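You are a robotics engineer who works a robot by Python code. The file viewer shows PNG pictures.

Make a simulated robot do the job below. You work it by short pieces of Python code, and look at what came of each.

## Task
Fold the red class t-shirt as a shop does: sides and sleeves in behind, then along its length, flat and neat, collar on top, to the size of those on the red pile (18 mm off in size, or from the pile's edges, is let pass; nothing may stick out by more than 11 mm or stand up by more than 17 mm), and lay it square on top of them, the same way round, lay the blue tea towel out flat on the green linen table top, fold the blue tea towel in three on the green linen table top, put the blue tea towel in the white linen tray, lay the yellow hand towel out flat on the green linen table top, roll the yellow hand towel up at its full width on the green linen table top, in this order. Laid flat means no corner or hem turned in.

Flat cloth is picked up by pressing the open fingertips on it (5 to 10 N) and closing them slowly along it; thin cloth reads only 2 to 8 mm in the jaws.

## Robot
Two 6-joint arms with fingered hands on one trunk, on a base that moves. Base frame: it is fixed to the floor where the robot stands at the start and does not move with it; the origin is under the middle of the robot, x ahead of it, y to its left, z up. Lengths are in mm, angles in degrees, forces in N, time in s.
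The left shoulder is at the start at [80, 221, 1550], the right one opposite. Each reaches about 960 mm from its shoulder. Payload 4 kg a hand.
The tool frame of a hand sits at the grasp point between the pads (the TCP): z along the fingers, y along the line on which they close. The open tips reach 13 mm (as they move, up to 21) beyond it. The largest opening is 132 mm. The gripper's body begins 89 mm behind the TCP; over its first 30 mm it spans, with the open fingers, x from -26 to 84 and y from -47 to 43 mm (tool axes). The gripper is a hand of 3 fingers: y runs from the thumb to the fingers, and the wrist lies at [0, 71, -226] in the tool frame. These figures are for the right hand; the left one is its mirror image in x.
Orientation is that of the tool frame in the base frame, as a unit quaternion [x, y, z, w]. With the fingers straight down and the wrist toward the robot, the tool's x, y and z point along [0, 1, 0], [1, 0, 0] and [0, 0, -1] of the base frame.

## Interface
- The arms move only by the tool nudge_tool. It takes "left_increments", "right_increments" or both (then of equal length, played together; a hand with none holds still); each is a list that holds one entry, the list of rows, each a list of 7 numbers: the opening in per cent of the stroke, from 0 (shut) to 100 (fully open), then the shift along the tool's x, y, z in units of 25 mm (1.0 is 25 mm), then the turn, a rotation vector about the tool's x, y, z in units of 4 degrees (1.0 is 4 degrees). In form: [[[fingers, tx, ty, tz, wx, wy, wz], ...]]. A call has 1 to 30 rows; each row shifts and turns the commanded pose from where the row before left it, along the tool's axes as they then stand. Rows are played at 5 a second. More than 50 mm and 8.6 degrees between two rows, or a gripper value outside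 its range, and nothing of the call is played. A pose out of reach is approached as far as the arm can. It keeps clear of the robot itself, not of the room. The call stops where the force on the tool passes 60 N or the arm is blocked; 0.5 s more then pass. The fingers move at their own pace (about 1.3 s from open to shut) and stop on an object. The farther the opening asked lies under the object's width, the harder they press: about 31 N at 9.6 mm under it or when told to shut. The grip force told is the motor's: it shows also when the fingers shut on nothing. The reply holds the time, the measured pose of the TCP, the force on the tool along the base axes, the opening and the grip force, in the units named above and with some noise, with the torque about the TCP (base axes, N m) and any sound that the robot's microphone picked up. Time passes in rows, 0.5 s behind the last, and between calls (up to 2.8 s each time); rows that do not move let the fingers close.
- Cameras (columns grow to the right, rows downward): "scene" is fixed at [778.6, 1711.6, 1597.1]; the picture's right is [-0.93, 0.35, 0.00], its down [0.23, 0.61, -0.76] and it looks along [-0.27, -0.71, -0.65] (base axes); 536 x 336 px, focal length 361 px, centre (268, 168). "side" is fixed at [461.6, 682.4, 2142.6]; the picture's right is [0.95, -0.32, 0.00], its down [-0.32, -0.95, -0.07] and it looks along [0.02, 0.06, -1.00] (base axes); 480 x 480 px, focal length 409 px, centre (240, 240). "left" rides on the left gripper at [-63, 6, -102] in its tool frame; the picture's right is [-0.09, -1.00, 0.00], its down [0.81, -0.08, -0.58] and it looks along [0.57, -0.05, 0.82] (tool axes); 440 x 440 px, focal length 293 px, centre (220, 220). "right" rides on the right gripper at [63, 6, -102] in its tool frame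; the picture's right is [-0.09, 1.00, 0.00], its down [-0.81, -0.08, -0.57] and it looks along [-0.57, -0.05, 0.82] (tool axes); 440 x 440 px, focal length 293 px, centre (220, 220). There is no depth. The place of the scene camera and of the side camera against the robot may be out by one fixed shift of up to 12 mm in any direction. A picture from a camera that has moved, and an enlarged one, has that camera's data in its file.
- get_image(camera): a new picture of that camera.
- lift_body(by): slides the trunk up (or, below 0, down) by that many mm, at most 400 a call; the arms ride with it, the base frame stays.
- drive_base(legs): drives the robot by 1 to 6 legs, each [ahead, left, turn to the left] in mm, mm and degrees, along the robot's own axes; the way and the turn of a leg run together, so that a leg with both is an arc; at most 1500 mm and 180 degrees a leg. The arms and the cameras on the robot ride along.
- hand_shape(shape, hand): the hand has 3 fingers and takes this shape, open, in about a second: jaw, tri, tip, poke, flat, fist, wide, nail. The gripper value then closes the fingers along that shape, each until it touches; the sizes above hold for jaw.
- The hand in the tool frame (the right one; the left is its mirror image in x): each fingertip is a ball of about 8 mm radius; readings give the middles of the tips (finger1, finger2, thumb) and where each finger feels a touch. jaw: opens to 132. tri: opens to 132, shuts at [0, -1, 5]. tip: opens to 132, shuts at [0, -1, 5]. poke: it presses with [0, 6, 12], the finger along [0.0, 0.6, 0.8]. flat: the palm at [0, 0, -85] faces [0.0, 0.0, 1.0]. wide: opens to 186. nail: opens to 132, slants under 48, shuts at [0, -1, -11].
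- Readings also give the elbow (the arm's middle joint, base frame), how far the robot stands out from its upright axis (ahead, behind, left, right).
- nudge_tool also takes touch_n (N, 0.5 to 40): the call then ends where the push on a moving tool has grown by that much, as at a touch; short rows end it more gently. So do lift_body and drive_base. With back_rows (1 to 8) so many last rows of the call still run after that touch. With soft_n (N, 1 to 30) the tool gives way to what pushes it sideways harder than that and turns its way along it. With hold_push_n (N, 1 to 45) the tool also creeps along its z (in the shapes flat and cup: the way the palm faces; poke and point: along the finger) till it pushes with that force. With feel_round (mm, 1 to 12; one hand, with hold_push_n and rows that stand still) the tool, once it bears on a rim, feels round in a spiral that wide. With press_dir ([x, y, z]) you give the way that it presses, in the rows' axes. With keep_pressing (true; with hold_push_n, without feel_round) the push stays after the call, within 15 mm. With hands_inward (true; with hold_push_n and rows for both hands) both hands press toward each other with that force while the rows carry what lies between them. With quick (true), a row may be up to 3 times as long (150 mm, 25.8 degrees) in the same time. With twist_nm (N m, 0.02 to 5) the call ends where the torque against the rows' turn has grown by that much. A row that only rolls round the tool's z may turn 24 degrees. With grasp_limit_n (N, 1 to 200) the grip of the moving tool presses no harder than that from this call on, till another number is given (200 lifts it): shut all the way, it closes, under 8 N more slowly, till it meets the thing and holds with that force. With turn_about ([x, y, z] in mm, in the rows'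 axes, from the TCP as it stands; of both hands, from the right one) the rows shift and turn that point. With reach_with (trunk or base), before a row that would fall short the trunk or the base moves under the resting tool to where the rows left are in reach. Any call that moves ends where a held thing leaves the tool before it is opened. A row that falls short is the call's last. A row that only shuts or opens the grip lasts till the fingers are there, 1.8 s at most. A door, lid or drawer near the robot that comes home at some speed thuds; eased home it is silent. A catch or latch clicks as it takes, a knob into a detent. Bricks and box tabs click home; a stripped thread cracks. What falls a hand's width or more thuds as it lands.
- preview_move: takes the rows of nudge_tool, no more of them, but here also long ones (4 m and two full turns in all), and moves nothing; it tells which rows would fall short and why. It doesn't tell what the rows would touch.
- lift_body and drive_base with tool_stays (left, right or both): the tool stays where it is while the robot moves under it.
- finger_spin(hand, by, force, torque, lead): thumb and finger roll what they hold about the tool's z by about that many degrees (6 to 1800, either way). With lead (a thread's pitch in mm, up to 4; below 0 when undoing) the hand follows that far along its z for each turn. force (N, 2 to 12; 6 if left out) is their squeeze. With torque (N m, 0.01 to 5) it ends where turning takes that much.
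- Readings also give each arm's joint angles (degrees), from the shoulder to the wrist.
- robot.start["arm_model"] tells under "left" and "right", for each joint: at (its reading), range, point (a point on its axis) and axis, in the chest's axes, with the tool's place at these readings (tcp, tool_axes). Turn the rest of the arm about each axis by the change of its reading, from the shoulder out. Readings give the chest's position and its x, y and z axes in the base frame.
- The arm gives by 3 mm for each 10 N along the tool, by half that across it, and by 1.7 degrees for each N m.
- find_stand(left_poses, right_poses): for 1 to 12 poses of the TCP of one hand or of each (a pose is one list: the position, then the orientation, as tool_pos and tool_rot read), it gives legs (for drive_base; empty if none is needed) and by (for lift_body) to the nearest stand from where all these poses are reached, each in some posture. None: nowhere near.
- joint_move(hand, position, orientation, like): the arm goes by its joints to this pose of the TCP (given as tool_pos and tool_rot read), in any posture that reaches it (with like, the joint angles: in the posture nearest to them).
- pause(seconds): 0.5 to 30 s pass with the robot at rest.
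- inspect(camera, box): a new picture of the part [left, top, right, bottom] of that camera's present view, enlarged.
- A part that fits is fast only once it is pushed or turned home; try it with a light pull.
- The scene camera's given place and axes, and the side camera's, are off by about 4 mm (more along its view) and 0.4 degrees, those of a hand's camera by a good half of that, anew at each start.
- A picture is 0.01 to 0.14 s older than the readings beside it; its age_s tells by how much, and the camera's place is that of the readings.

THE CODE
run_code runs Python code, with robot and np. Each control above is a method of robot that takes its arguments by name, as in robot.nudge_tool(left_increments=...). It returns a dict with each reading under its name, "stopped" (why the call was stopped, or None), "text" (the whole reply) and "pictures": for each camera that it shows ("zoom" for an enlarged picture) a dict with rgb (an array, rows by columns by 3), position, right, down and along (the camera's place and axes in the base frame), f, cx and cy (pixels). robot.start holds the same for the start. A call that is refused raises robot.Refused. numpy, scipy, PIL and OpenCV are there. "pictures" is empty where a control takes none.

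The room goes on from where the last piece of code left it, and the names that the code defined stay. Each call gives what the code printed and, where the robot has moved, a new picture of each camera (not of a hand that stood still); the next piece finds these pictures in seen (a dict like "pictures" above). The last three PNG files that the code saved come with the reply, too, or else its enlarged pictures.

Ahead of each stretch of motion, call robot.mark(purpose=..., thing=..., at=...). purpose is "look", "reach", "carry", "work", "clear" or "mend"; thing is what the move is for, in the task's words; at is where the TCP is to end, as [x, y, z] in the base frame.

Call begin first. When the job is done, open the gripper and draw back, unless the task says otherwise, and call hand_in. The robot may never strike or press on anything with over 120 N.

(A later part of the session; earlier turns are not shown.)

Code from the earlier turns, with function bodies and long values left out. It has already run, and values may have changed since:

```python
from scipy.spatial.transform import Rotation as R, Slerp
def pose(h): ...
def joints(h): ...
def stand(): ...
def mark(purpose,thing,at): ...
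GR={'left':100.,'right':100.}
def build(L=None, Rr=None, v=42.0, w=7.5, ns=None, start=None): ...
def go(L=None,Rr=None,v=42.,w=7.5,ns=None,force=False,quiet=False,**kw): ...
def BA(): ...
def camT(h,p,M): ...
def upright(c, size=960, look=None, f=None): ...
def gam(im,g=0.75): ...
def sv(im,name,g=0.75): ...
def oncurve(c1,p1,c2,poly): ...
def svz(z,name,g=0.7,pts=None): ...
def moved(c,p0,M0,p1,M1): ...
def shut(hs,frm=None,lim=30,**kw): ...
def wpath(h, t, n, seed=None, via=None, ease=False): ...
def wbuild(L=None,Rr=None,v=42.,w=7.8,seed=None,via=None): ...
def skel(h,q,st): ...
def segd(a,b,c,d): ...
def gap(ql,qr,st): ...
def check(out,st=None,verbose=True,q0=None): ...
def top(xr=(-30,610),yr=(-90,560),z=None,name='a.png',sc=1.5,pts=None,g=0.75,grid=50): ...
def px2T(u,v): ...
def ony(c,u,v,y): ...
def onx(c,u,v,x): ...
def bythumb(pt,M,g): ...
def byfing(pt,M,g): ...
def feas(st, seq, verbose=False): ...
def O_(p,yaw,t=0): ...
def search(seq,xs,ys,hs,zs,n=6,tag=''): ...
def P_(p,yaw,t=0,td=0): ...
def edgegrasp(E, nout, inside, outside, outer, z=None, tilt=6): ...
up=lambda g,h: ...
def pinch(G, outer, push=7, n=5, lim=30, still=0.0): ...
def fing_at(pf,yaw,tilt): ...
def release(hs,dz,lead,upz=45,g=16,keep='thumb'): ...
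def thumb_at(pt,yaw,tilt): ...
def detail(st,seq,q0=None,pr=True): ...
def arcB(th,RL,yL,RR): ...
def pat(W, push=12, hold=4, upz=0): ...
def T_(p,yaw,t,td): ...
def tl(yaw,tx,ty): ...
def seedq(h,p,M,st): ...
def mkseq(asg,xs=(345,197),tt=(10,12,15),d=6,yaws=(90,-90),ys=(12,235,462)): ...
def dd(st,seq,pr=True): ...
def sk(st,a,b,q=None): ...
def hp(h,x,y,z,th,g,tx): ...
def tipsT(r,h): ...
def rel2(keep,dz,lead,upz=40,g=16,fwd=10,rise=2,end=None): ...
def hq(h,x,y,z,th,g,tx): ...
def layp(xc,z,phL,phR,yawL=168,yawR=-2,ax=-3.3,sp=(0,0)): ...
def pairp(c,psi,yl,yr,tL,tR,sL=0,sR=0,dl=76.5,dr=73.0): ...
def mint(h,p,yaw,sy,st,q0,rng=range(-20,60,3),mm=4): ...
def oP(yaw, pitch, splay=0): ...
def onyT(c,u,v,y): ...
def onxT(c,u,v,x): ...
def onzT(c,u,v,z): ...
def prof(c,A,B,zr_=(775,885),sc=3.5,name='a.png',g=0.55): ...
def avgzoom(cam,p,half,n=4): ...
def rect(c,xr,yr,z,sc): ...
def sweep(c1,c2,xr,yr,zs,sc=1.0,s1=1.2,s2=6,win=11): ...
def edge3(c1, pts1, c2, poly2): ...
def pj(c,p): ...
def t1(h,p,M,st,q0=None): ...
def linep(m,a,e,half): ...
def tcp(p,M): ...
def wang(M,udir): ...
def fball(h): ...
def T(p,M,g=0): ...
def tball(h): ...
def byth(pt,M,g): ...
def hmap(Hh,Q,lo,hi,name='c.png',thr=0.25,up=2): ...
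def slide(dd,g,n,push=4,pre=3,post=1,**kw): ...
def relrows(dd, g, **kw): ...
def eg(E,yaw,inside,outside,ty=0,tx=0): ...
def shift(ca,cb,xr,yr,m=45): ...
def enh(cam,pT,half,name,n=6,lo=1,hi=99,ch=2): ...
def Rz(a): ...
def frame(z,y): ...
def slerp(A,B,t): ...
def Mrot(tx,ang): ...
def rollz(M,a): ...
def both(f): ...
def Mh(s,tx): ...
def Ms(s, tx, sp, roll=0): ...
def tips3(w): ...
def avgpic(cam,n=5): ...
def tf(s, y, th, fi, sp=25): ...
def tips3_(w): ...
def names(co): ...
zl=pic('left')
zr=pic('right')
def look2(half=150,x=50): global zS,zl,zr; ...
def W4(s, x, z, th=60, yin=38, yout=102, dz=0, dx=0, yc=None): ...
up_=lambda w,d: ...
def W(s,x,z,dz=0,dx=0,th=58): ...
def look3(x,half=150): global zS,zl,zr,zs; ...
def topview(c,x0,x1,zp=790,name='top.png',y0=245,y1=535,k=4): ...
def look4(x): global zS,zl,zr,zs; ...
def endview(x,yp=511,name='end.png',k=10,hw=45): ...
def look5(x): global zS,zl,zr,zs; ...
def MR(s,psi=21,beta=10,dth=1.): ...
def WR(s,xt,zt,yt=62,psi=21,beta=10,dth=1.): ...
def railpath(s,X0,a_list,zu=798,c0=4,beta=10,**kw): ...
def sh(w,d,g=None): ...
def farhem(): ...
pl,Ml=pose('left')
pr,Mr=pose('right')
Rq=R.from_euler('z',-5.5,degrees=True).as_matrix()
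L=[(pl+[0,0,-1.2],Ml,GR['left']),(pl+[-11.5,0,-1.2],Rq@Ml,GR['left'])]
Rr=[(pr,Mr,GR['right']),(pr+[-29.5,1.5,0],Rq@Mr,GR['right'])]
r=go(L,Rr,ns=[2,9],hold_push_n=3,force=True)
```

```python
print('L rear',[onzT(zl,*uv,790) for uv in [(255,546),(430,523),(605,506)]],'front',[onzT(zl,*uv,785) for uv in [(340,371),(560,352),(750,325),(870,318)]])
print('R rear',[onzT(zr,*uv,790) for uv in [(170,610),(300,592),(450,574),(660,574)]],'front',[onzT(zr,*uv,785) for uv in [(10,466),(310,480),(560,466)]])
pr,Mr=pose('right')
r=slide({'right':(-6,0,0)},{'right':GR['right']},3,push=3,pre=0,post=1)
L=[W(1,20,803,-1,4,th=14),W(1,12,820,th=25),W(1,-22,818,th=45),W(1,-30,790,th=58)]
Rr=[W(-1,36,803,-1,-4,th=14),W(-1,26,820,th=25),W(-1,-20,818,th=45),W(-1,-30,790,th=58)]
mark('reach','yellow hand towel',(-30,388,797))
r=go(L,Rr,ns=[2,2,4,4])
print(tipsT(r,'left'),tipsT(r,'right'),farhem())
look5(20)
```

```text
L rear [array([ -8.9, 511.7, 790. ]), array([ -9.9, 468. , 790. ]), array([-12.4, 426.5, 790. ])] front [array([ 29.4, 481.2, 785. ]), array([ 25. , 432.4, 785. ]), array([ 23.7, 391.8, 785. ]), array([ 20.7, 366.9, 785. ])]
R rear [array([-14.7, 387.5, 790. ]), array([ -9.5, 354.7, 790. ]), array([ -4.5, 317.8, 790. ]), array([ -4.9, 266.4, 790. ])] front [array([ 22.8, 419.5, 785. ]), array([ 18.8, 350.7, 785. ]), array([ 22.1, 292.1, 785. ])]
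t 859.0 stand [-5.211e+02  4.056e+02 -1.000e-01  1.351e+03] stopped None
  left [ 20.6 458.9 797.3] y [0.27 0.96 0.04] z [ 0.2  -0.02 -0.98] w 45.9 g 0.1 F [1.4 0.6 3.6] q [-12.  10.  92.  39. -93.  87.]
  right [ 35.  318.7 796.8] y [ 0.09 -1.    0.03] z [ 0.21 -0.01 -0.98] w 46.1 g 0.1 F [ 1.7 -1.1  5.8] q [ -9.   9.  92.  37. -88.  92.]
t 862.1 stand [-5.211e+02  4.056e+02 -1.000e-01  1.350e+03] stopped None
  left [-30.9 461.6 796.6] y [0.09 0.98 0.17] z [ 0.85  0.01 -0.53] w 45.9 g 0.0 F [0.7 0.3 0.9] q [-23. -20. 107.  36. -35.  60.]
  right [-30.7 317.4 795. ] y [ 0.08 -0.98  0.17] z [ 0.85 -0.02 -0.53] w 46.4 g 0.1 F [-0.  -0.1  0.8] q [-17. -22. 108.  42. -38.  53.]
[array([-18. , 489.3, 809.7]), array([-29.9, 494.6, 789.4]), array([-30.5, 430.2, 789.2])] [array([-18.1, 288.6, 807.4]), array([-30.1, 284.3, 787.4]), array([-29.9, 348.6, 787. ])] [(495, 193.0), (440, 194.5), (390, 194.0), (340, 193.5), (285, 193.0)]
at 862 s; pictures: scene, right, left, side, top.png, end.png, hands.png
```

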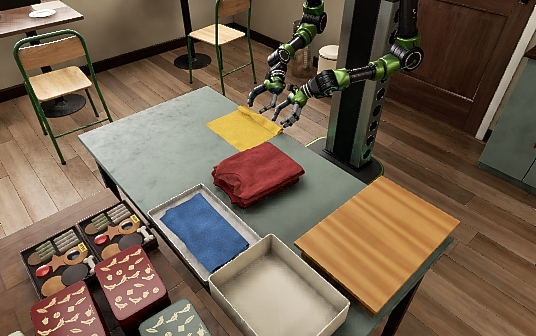

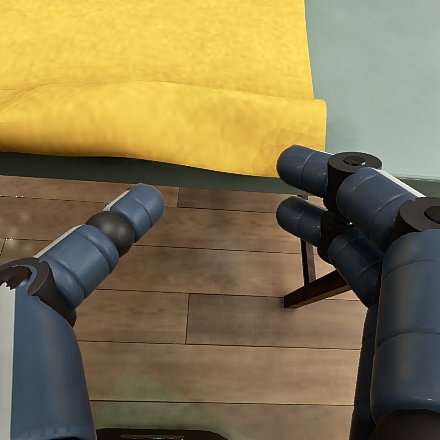

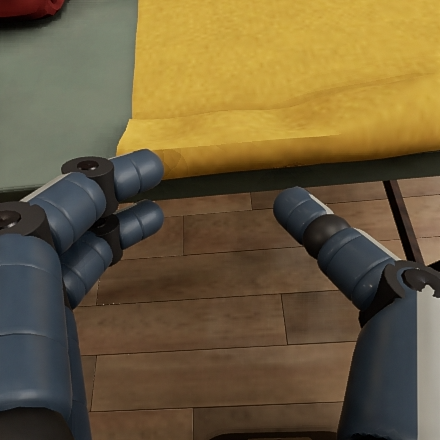

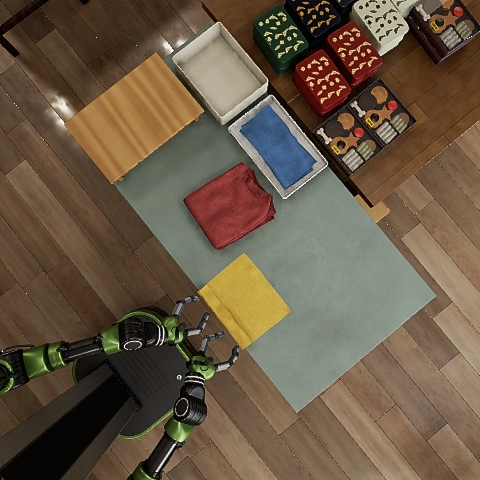

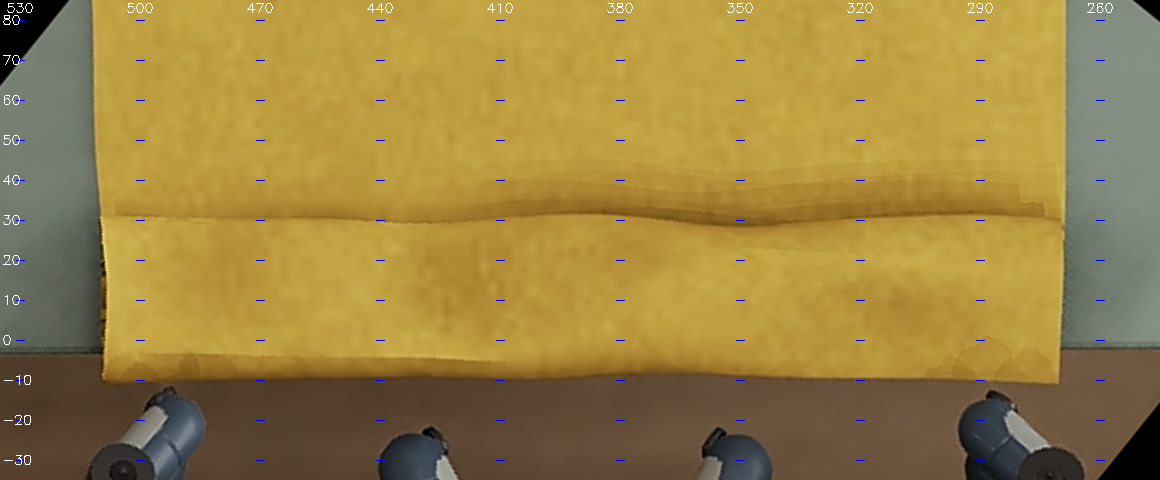

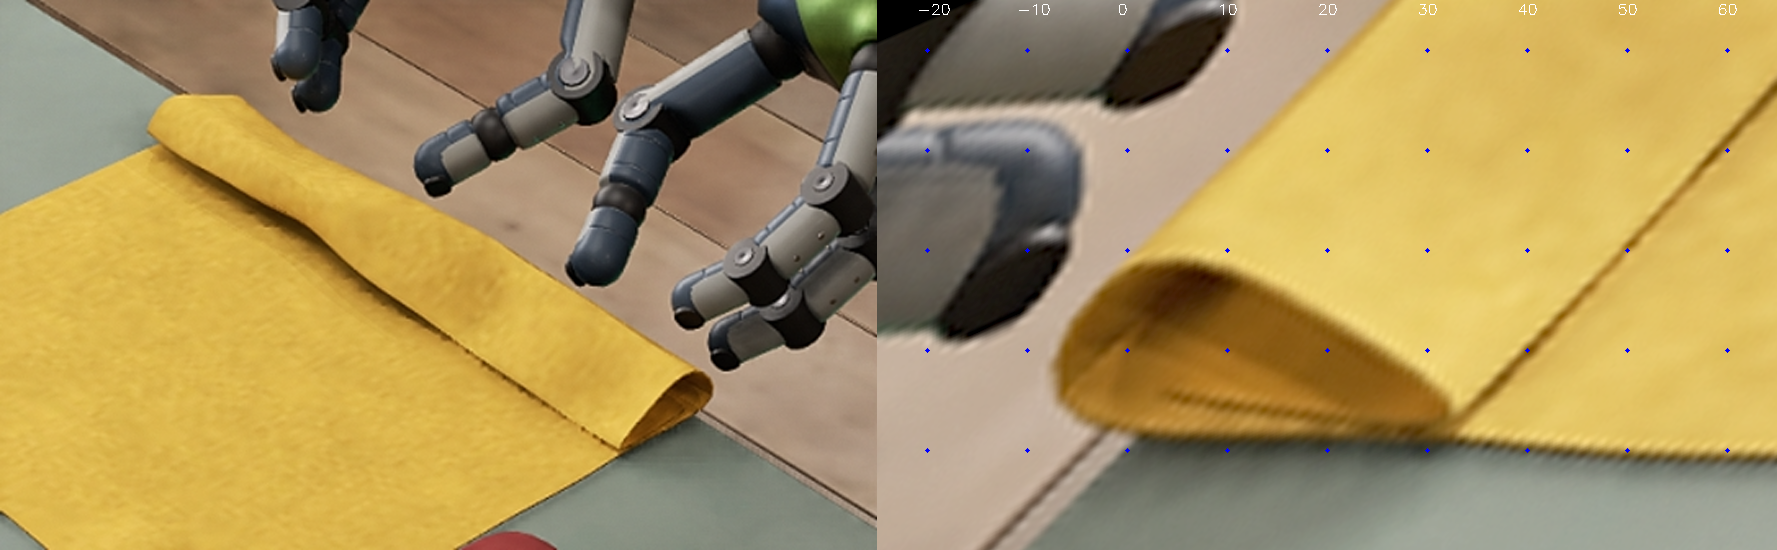

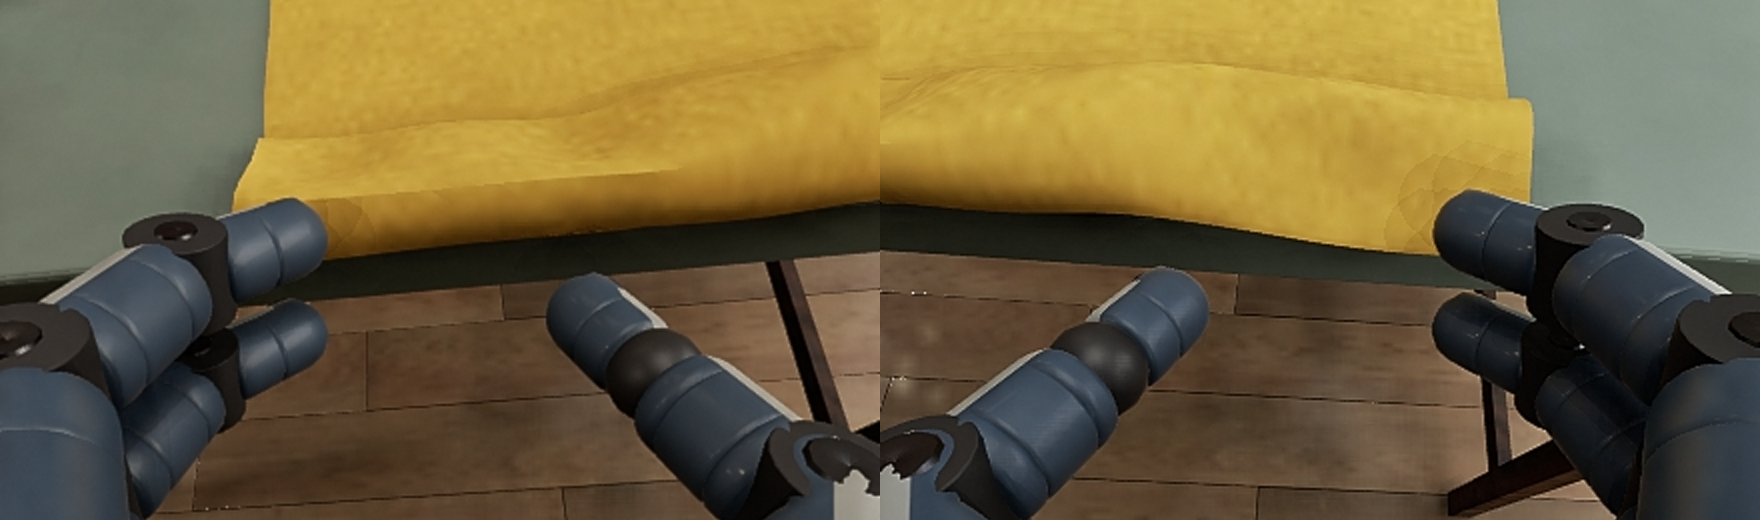

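```python
YC=389.
SC=[(-28,777,80),(-13,776,82),(-11.8,784,82),(-10,793,80),(-5.5,802,76),(2,810,72)]
L=[W(1,x,z,th=th) for x,z,th in SC]; Rr=[W(-1,x,z+1,th=th) for x,z,th in SC]
out=build(L,Rr,ns=[5,3,2,2,2,2]); print(check(out))
q={'left':joints('left'),'right':joints('right')}
for a_,b_ in zip(L,Rr):
    o,gp,q=sk(stand(),a_,b_,q); print(o)
```

```text
left rows 16 err (0, 0) margin (40, 0, [-23.0, -21.0, 107.0, 36.0, -35.0, 61.0]) jump 33 qend [-23. -19. 101.  52. -22.  37.]
right rows 16 err (0, 0) margin (39, 0, [-18.0, -22.0, 108.0, 42.0, -38.0, 54.0]) jump 23 qend [-17. -21. 102.  58. -27.  29.]
gap (39, 2, 2, 5)
True
[('l', 0, 45, [-28, -21, 91, 111, -13, -26]), ('r', 0, 43, [-21, -23, 93, 103, -19, -20])]
[('l', 0, 46, [-26, -19, 88, 118, -15, -35]), ('r', 0, 46, [-20, -20, 89, 108, -21, -27])]
[('l', 0, 47, [-26, -19, 90, 113, -14, -30]), ('r', 0, 45, [-19, -21, 91, 105, -20, -24])]
[('l', 0, 46, [-25, -20, 93, 95, -14, -10]), ('r', 0, 45, [-19, -21, 95, 92, -20, -10])]
[('l', 0, 46, [-24, -20, 98, 68, -17, 19]), ('r', 0, 45, [-18, -21, 99, 72, -22, 12])]
[('l', 0, 46, [-23, -19, 101, 52, -22, 37]), ('r', 0, 45, [-17, -21, 102, 58, -27, 29])]
at 862 s; pictures: none, as the robot has not moved
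```

```python
SC=[(-27,778,78),(-13,776.5,79),(-11.8,784,79),(-10,793,78),(-5.5,802,75),(2,810,72)]
L=[W(1,x,z,th=th) for x,z,th in SC]; Rr=[W(-1,x,z+.5,th=th) for x,z,th in SC]
mark('work','yellow hand towel',(2,388,817))
r=go(L,Rr,ns=[7,3,2,3,3,3])
print(tipsT(r,'left'),tipsT(r,'right'),farhem())
look5(25)
```

```text
t 866.8 stand [-5.211e+02  4.056e+02 -1.000e-01  1.350e+03] stopped None
  left [-4.000e-01  4.585e+02  8.152e+02] y [0.04 0.98 0.18] z [ 0.95  0.02 -0.31] w 46.0 g 0.2 F [ 0.4 -0.1 -0.3] q [-23. -19. 101.  51. -22.  38.]
  right [ -1.9 320.2 818.1] y [ 0.05 -0.98  0.19] z [ 0.95 -0.01 -0.31] w 46.4 g 0.0 F [ 0.3 -0.5 -0.1] q [-17. -20. 102.  59. -27.  28.]
[array([  8.9, 486.4, 830.8]), array([  2. , 491.4, 808.2]), array([  2. , 427. , 808.3])] [array([  7.5, 291.7, 833.4]), array([8.000e-01, 2.871e+02, 8.112e+02]), array([6.000e-01, 3.514e+02, 8.102e+02])] [(495, 193.0), (440, 194.5), (390, 194.0), (340, 193.5), (285, 193.0)]
at 867 s; pictures: scene, right, left, side, top.png, end.png, hands.png
```

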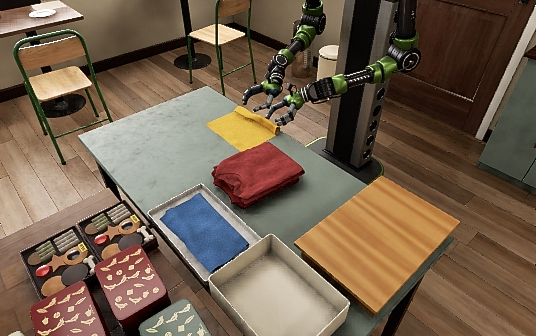

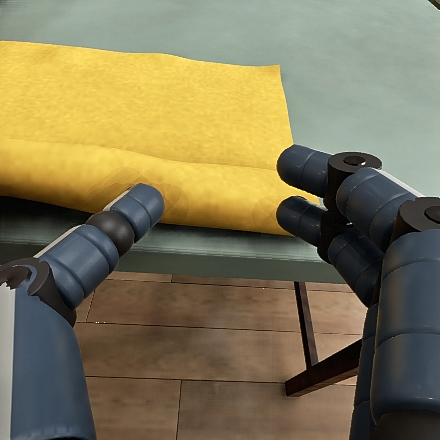

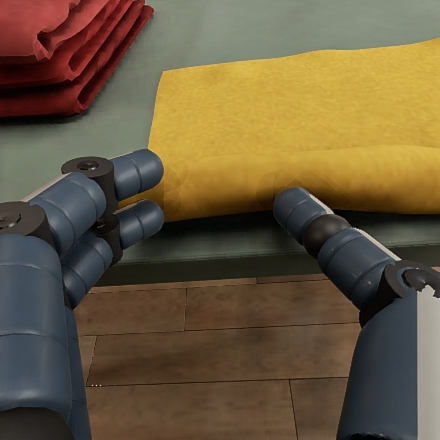

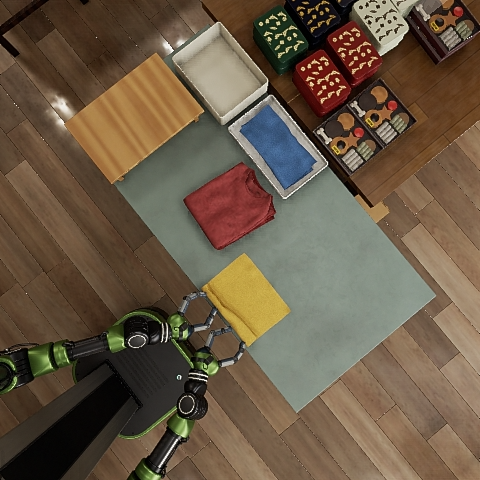

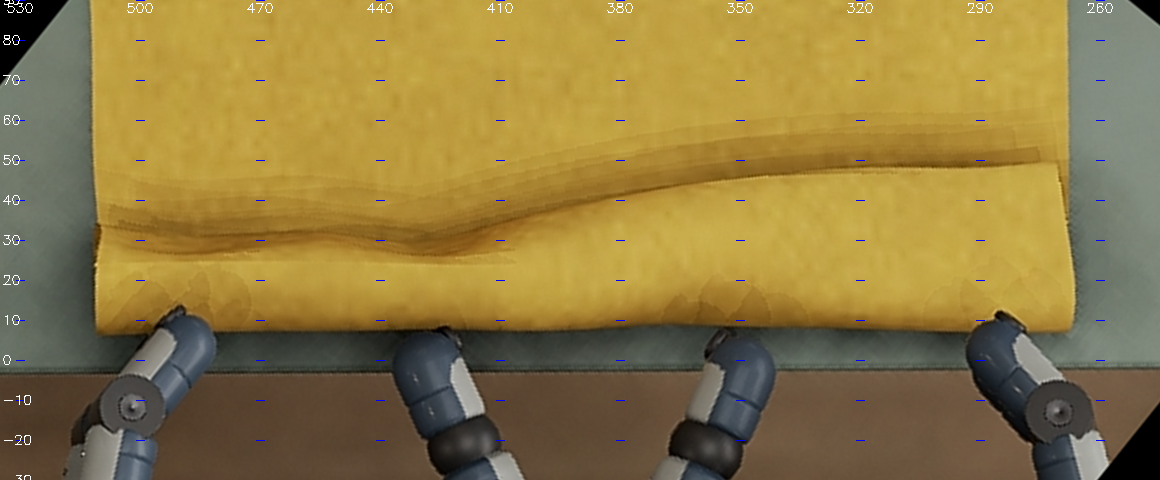

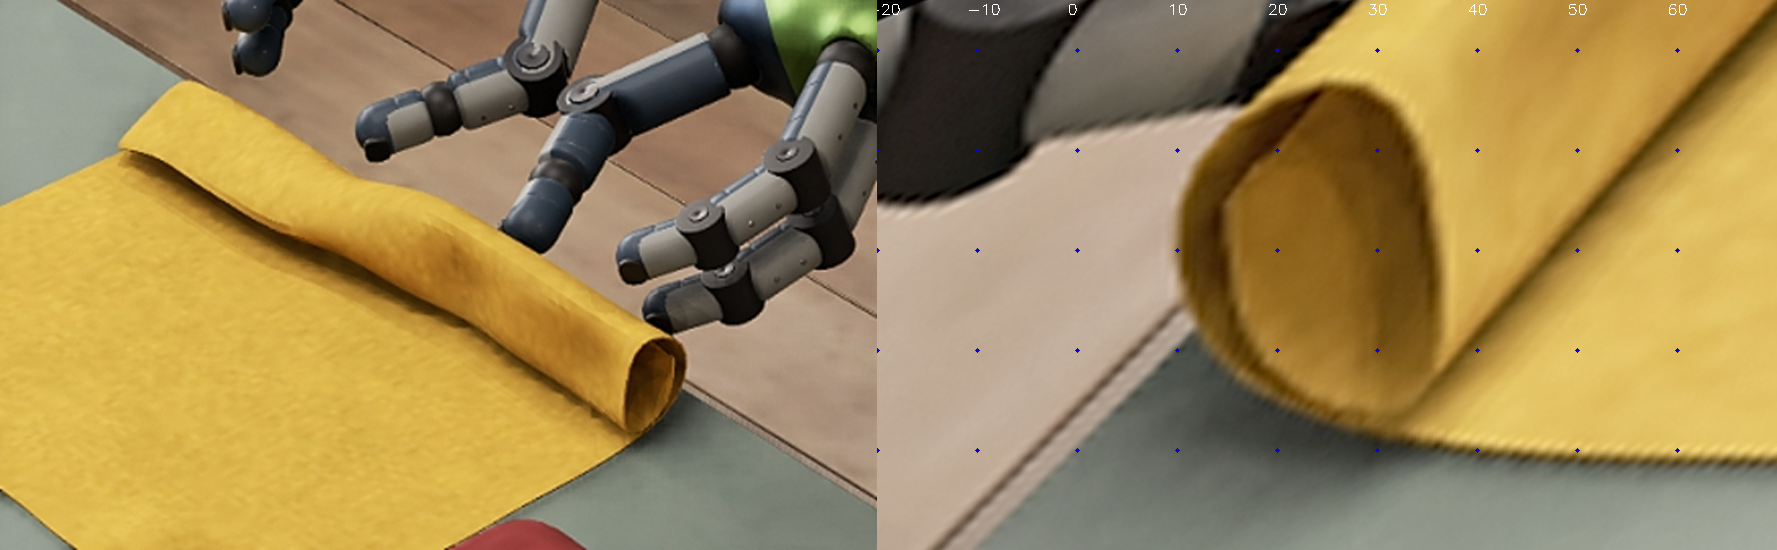

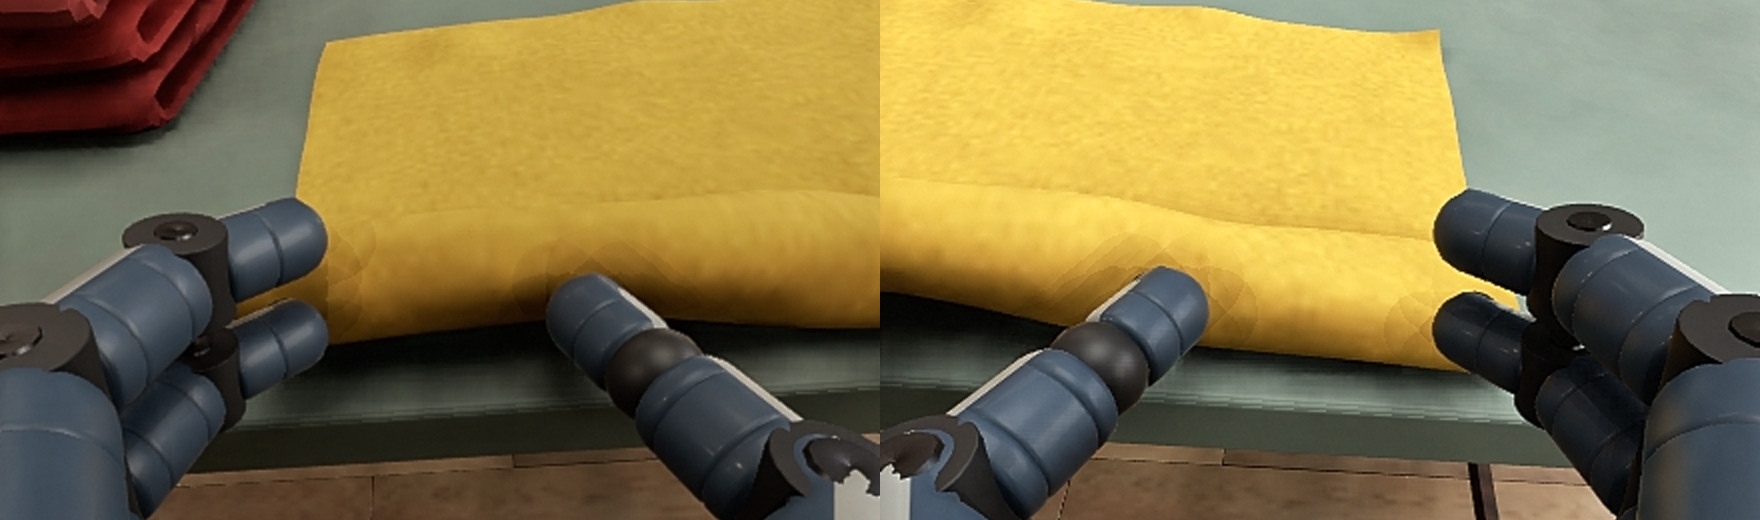

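```python
Rr=[W(-1,x,z,-1,th=th) for x,z,th in [(-4,799,74),(-3,791,76),(5,791,76),(9,800,75),(15,807.5,72)]]
L=[W(1,x,z,th=72) for x,z in [(2,810),(2,810),(3,810.5),(6,812),(10,814)]]
mark('work','yellow hand towel',(12,388,818))
r=go(L,Rr,ns=[2,2,3,3,3])
print(tipsT(r,'left'),tipsT(r,'right'),farhem())
look5(35)
```

```text
t 869.9 stand [-5.211e+02  4.056e+02 -1.000e-01  1.350e+03] stopped None
  left [  6.2 461.9 822.6] y [0.04 0.98 0.18] z [ 0.95  0.02 -0.31] w 46.2 g 0.0 F [-0.2 -0.3  0.2] q [-22. -18. 101.  51. -23.  38.]
  right [ 13.5 316.9 811.4] y [ 0.04 -0.98  0.17] z [ 0.95 -0.02 -0.31] w 46.4 g 0.0 F [ 0.5 -0.3 -0.4] q [-16. -18.  99.  63. -28.  25.]
[array([ 15.4, 489.8, 838.2]), array([  8.6, 494.9, 815.6]), array([  8.6, 430.4, 815.7])] [array([ 22.7, 287.9, 826.1]), array([ 15.8, 283.9, 803.8]), array([ 16.3, 348.1, 804.2])] [(495, 193.0), (440, 194.5), (390, 194.0), (340, 193.5), (285, 193.0)]
at 870 s; pictures: scene, right, left, side, top.png, end.png, hands.png
```

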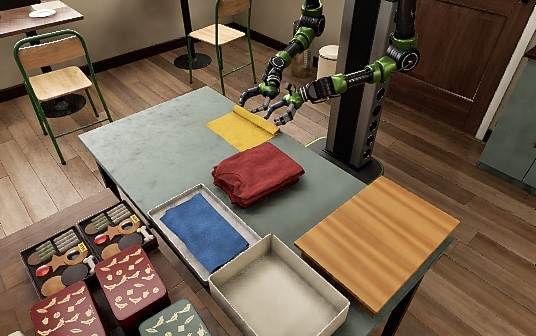

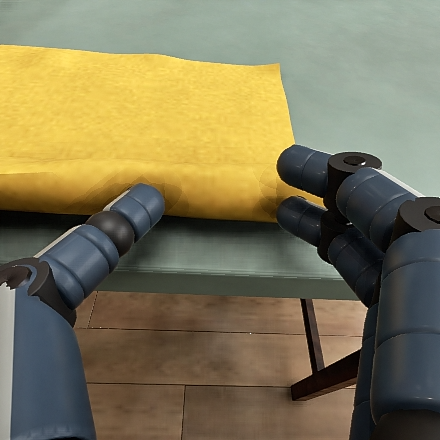

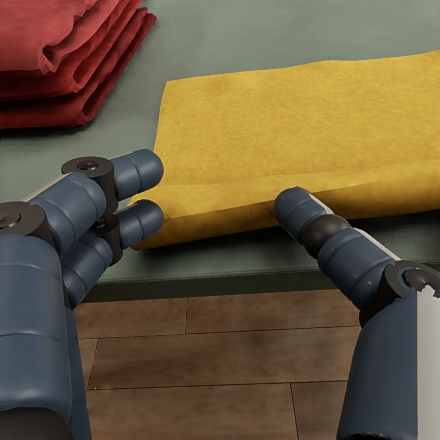

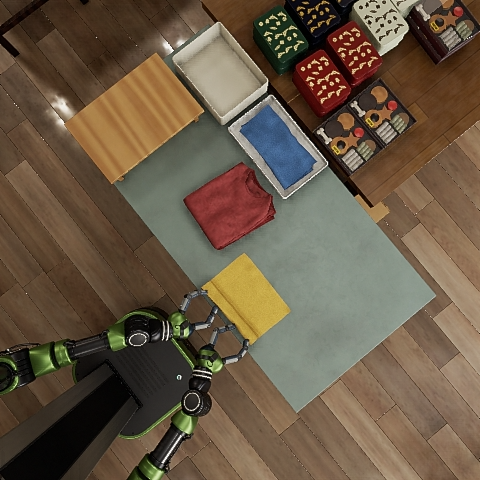

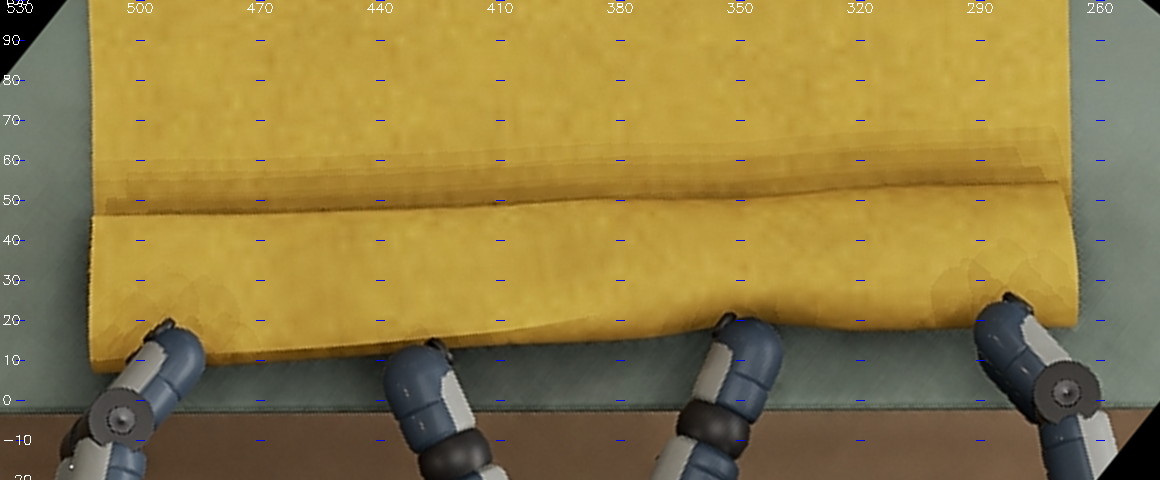

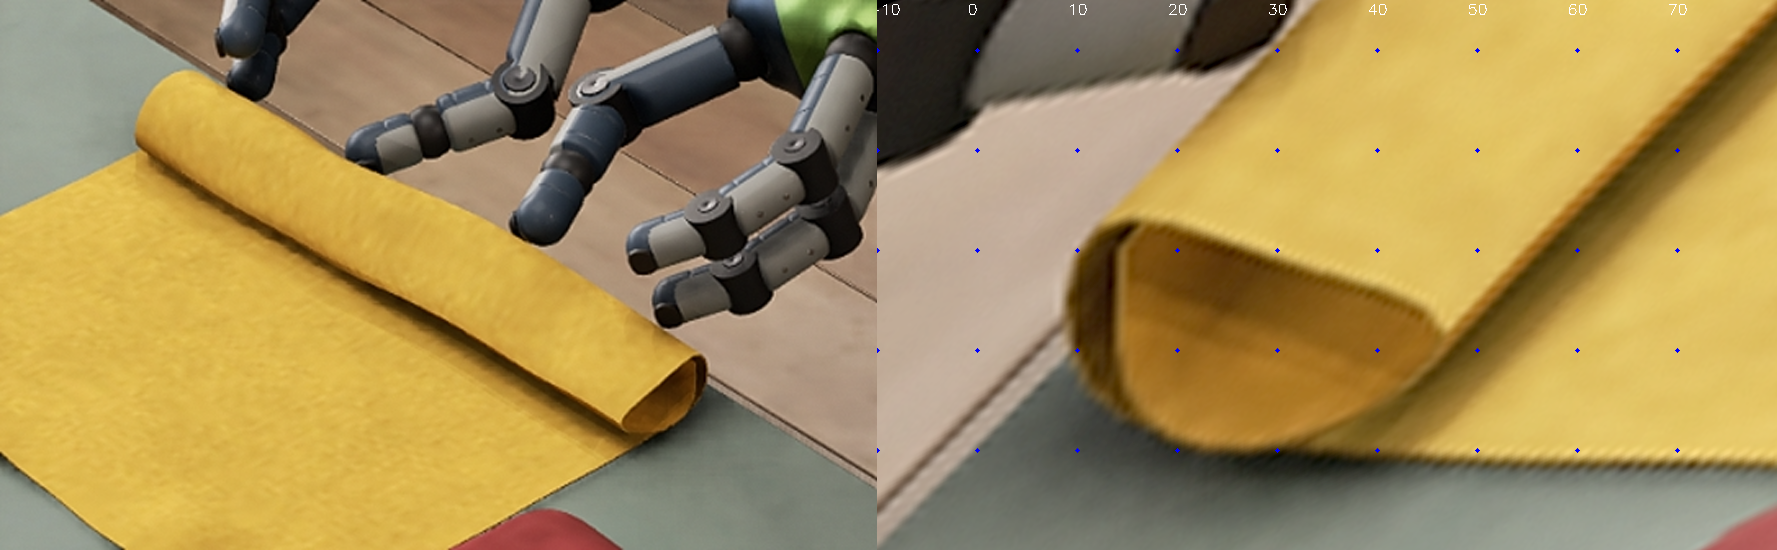

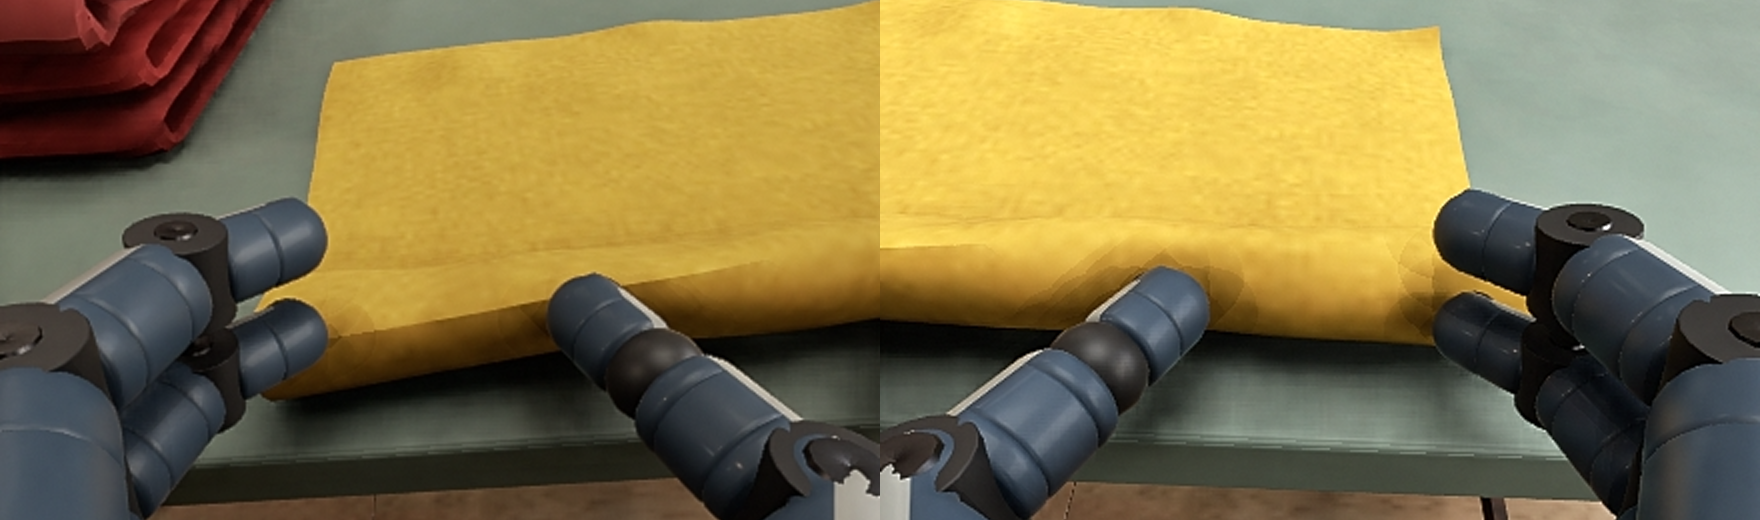

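```python
L=[W(1,x,z,-1,-3,th=th) for x,z,th in [(0,803,73),(1,790.8,75),(10,790.8,75),(14,797,74),(18,804,73),(25,807,72)]]
Rr=[W(-1,x,z,-1,th=72) for x,z in [(15,806.5),(15,806.5),(15,806.5),(17,806.5),(21,807.5),(27,808.5)]]
mark('work','yellow hand towel',(26,388,814))
r=go(L,Rr,ns=[2,2,3,2,2,2])
print(tipsT(r,'left'),tipsT(r,'right'),farhem())
look5(45)
```

```text
t 873.0 stand [-5.211e+02  4.056e+02 -1.000e-01  1.350e+03] stopped None
  left [ 22.7 461.  812.5] y [-0.    0.98  0.17] z [ 0.95  0.05 -0.3 ] w 46.2 g 0.0 F [-0.2  0.1  0.3] q [-23. -16.  97.  50. -19.  40.]
  right [ 24.1 317.4 816.4] y [ 0.05 -0.98  0.17] z [ 0.95 -0.01 -0.31] w 46.4 g 0.0 F [-0.  -0.3  0.9] q [-15. -17.  99.  61. -30.  26.]
[array([ 30.6, 489.4, 827.9]), array([ 23.8, 493.9, 805.2]), array([ 26.5, 429.6, 806. ])] [array([ 33.5, 288.6, 831.2]), array([ 26.7, 284.4, 808.9]), array([ 26.5, 348.7, 809.1])] [(495, 205.5), (440, 204.5), (390, 201.5), (340, 198.5), (285, 196.0)]
at 873 s; pictures: scene, right, left, side, top.png, end.png, hands.png
```

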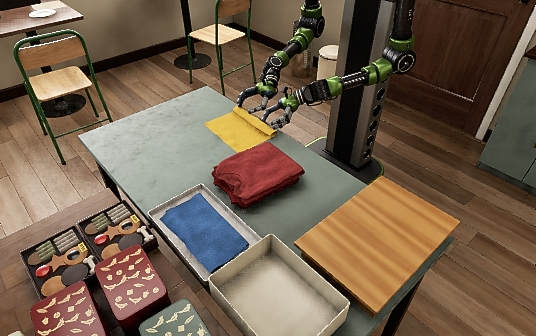

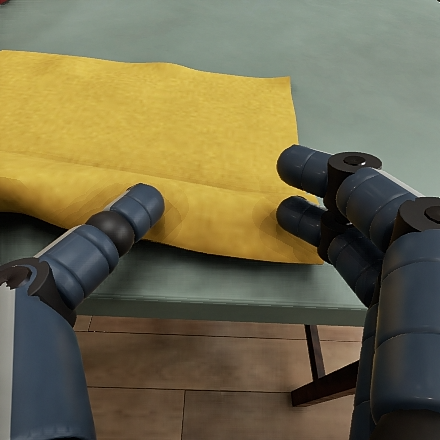

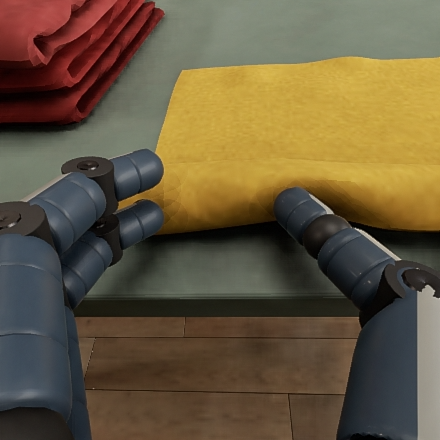

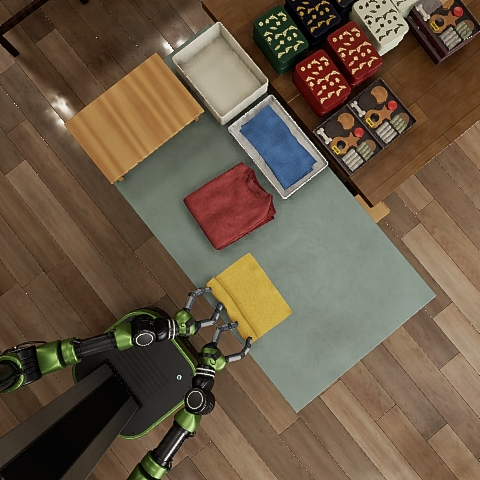

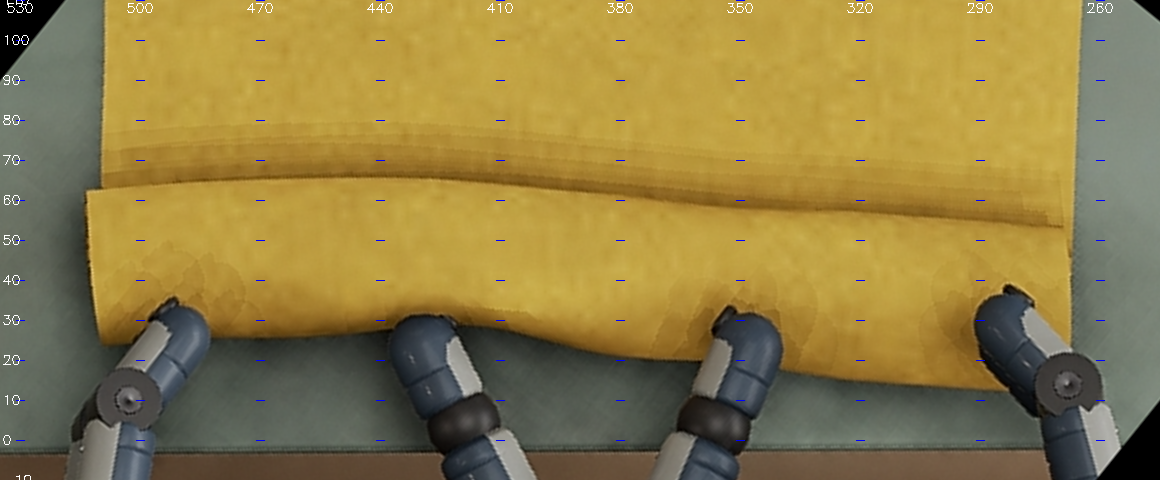

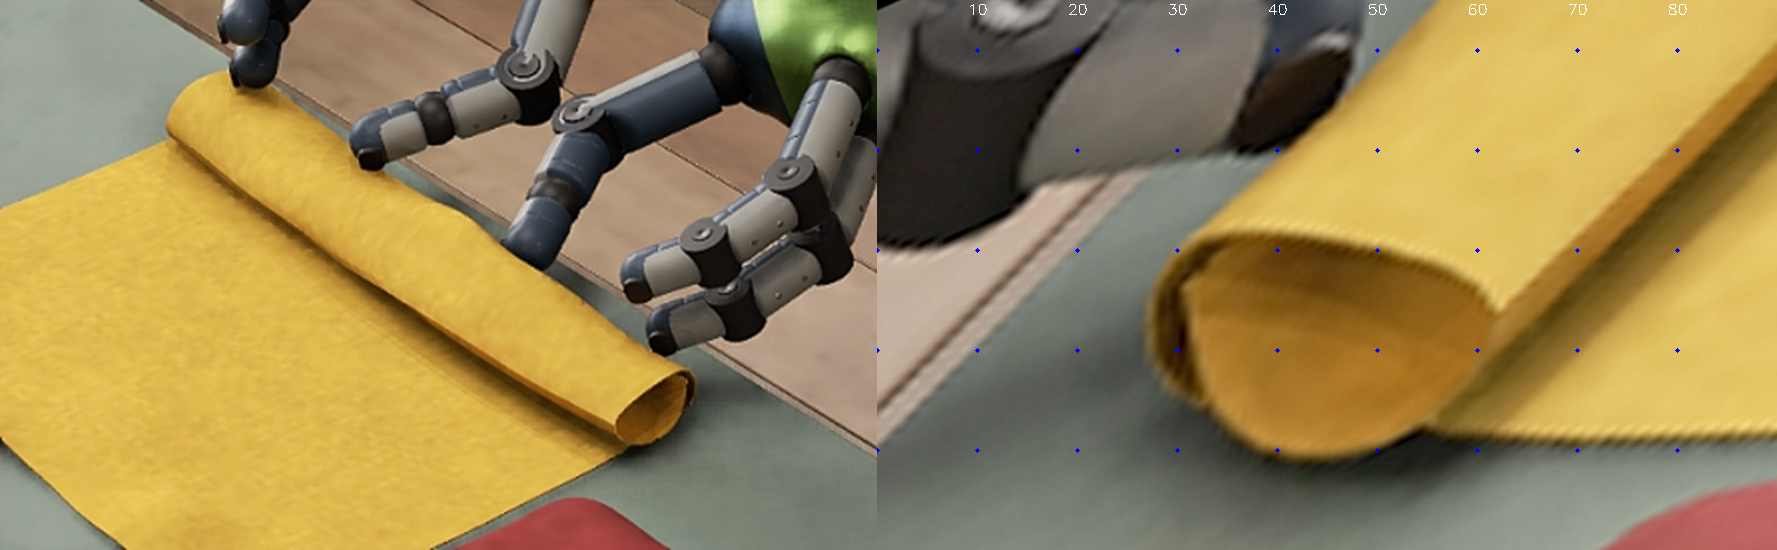

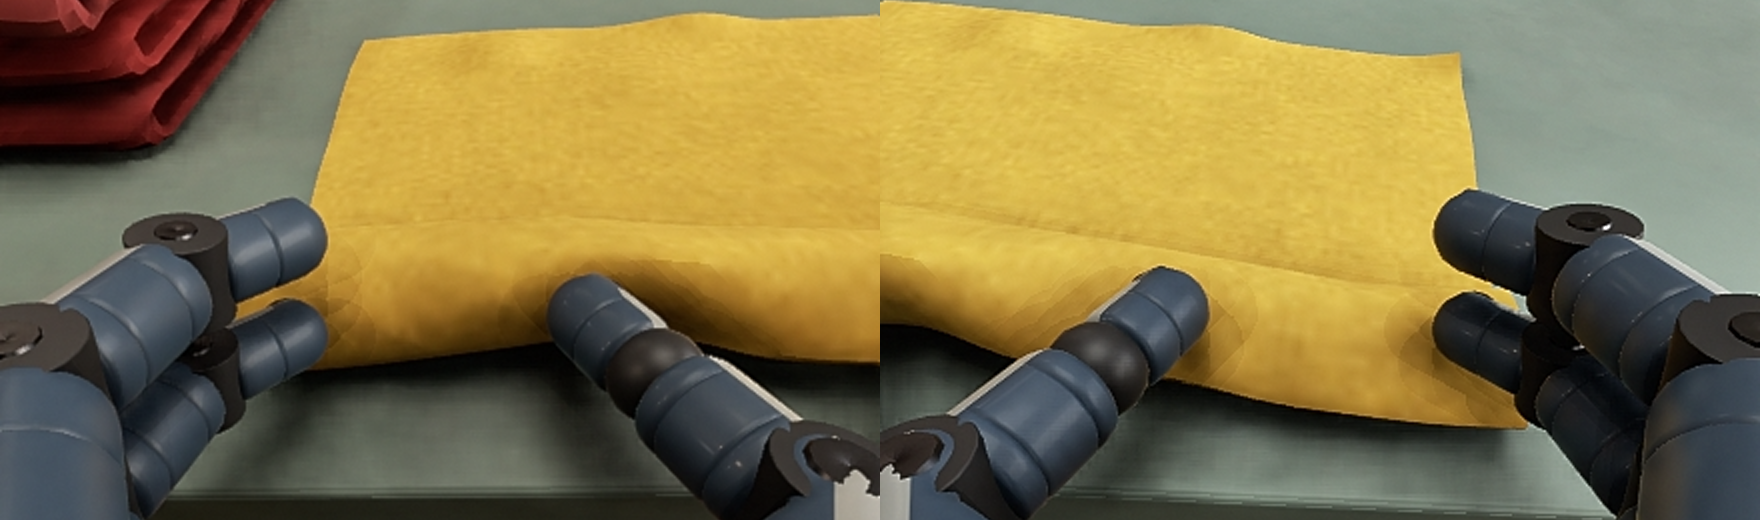

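```python
L=[W(1,x,z,-.5,0,th=th) for x,z,th in [(30,807,66),(35,804,60),(48,803,58),(60,803,58)]]
Rr=[W(-1,x,z,-.5,-3,th=th) for x,z,th in [(26,806,66),(29,803,60),(42,802.5,58),(54,802.5,58)]]
mark('work','yellow hand towel',(57,388,810))
r=go(L,Rr,ns=[2,2,3,3])
print(tipsT(r,'left'),tipsT(r,'right'),farhem())
look5(55)
```

```text
t 875.7 stand [-5.2110e+02  4.0560e+02 -1.0000e-01  1.3517e+03] stopped None
  left [ 58.3 458.4 810.8] y [0.09 0.98 0.17] z [ 0.85  0.02 -0.53] w 46.2 g 0.0 F [-0.8  0.5 -0.2] q [-18.  -8.  99.  38. -42.  59.]
  right [ 51.2 317.3 810. ] y [ 0.04 -0.99  0.16] z [ 0.85 -0.05 -0.53] w 46.4 g 0.1 F [0.5 0.2 0.1] q [-14. -10. 101.  39. -42.  57.]
[array([ 71. , 486.3, 823.7]), array([ 58.9, 491.4, 803.5]), array([ 58.9, 426.9, 803.5])] [array([ 62.6, 287.9, 822.2]), array([ 50.4, 284.3, 802.2]), array([ 53.4, 348.5, 802.2])] [(495, 207.5), (440, 206.5), (390, 203.5), (340, 200.5), (285, 197.0)]
at 876 s; pictures: scene, right, left, side, top.png, end.png, hands.png
```

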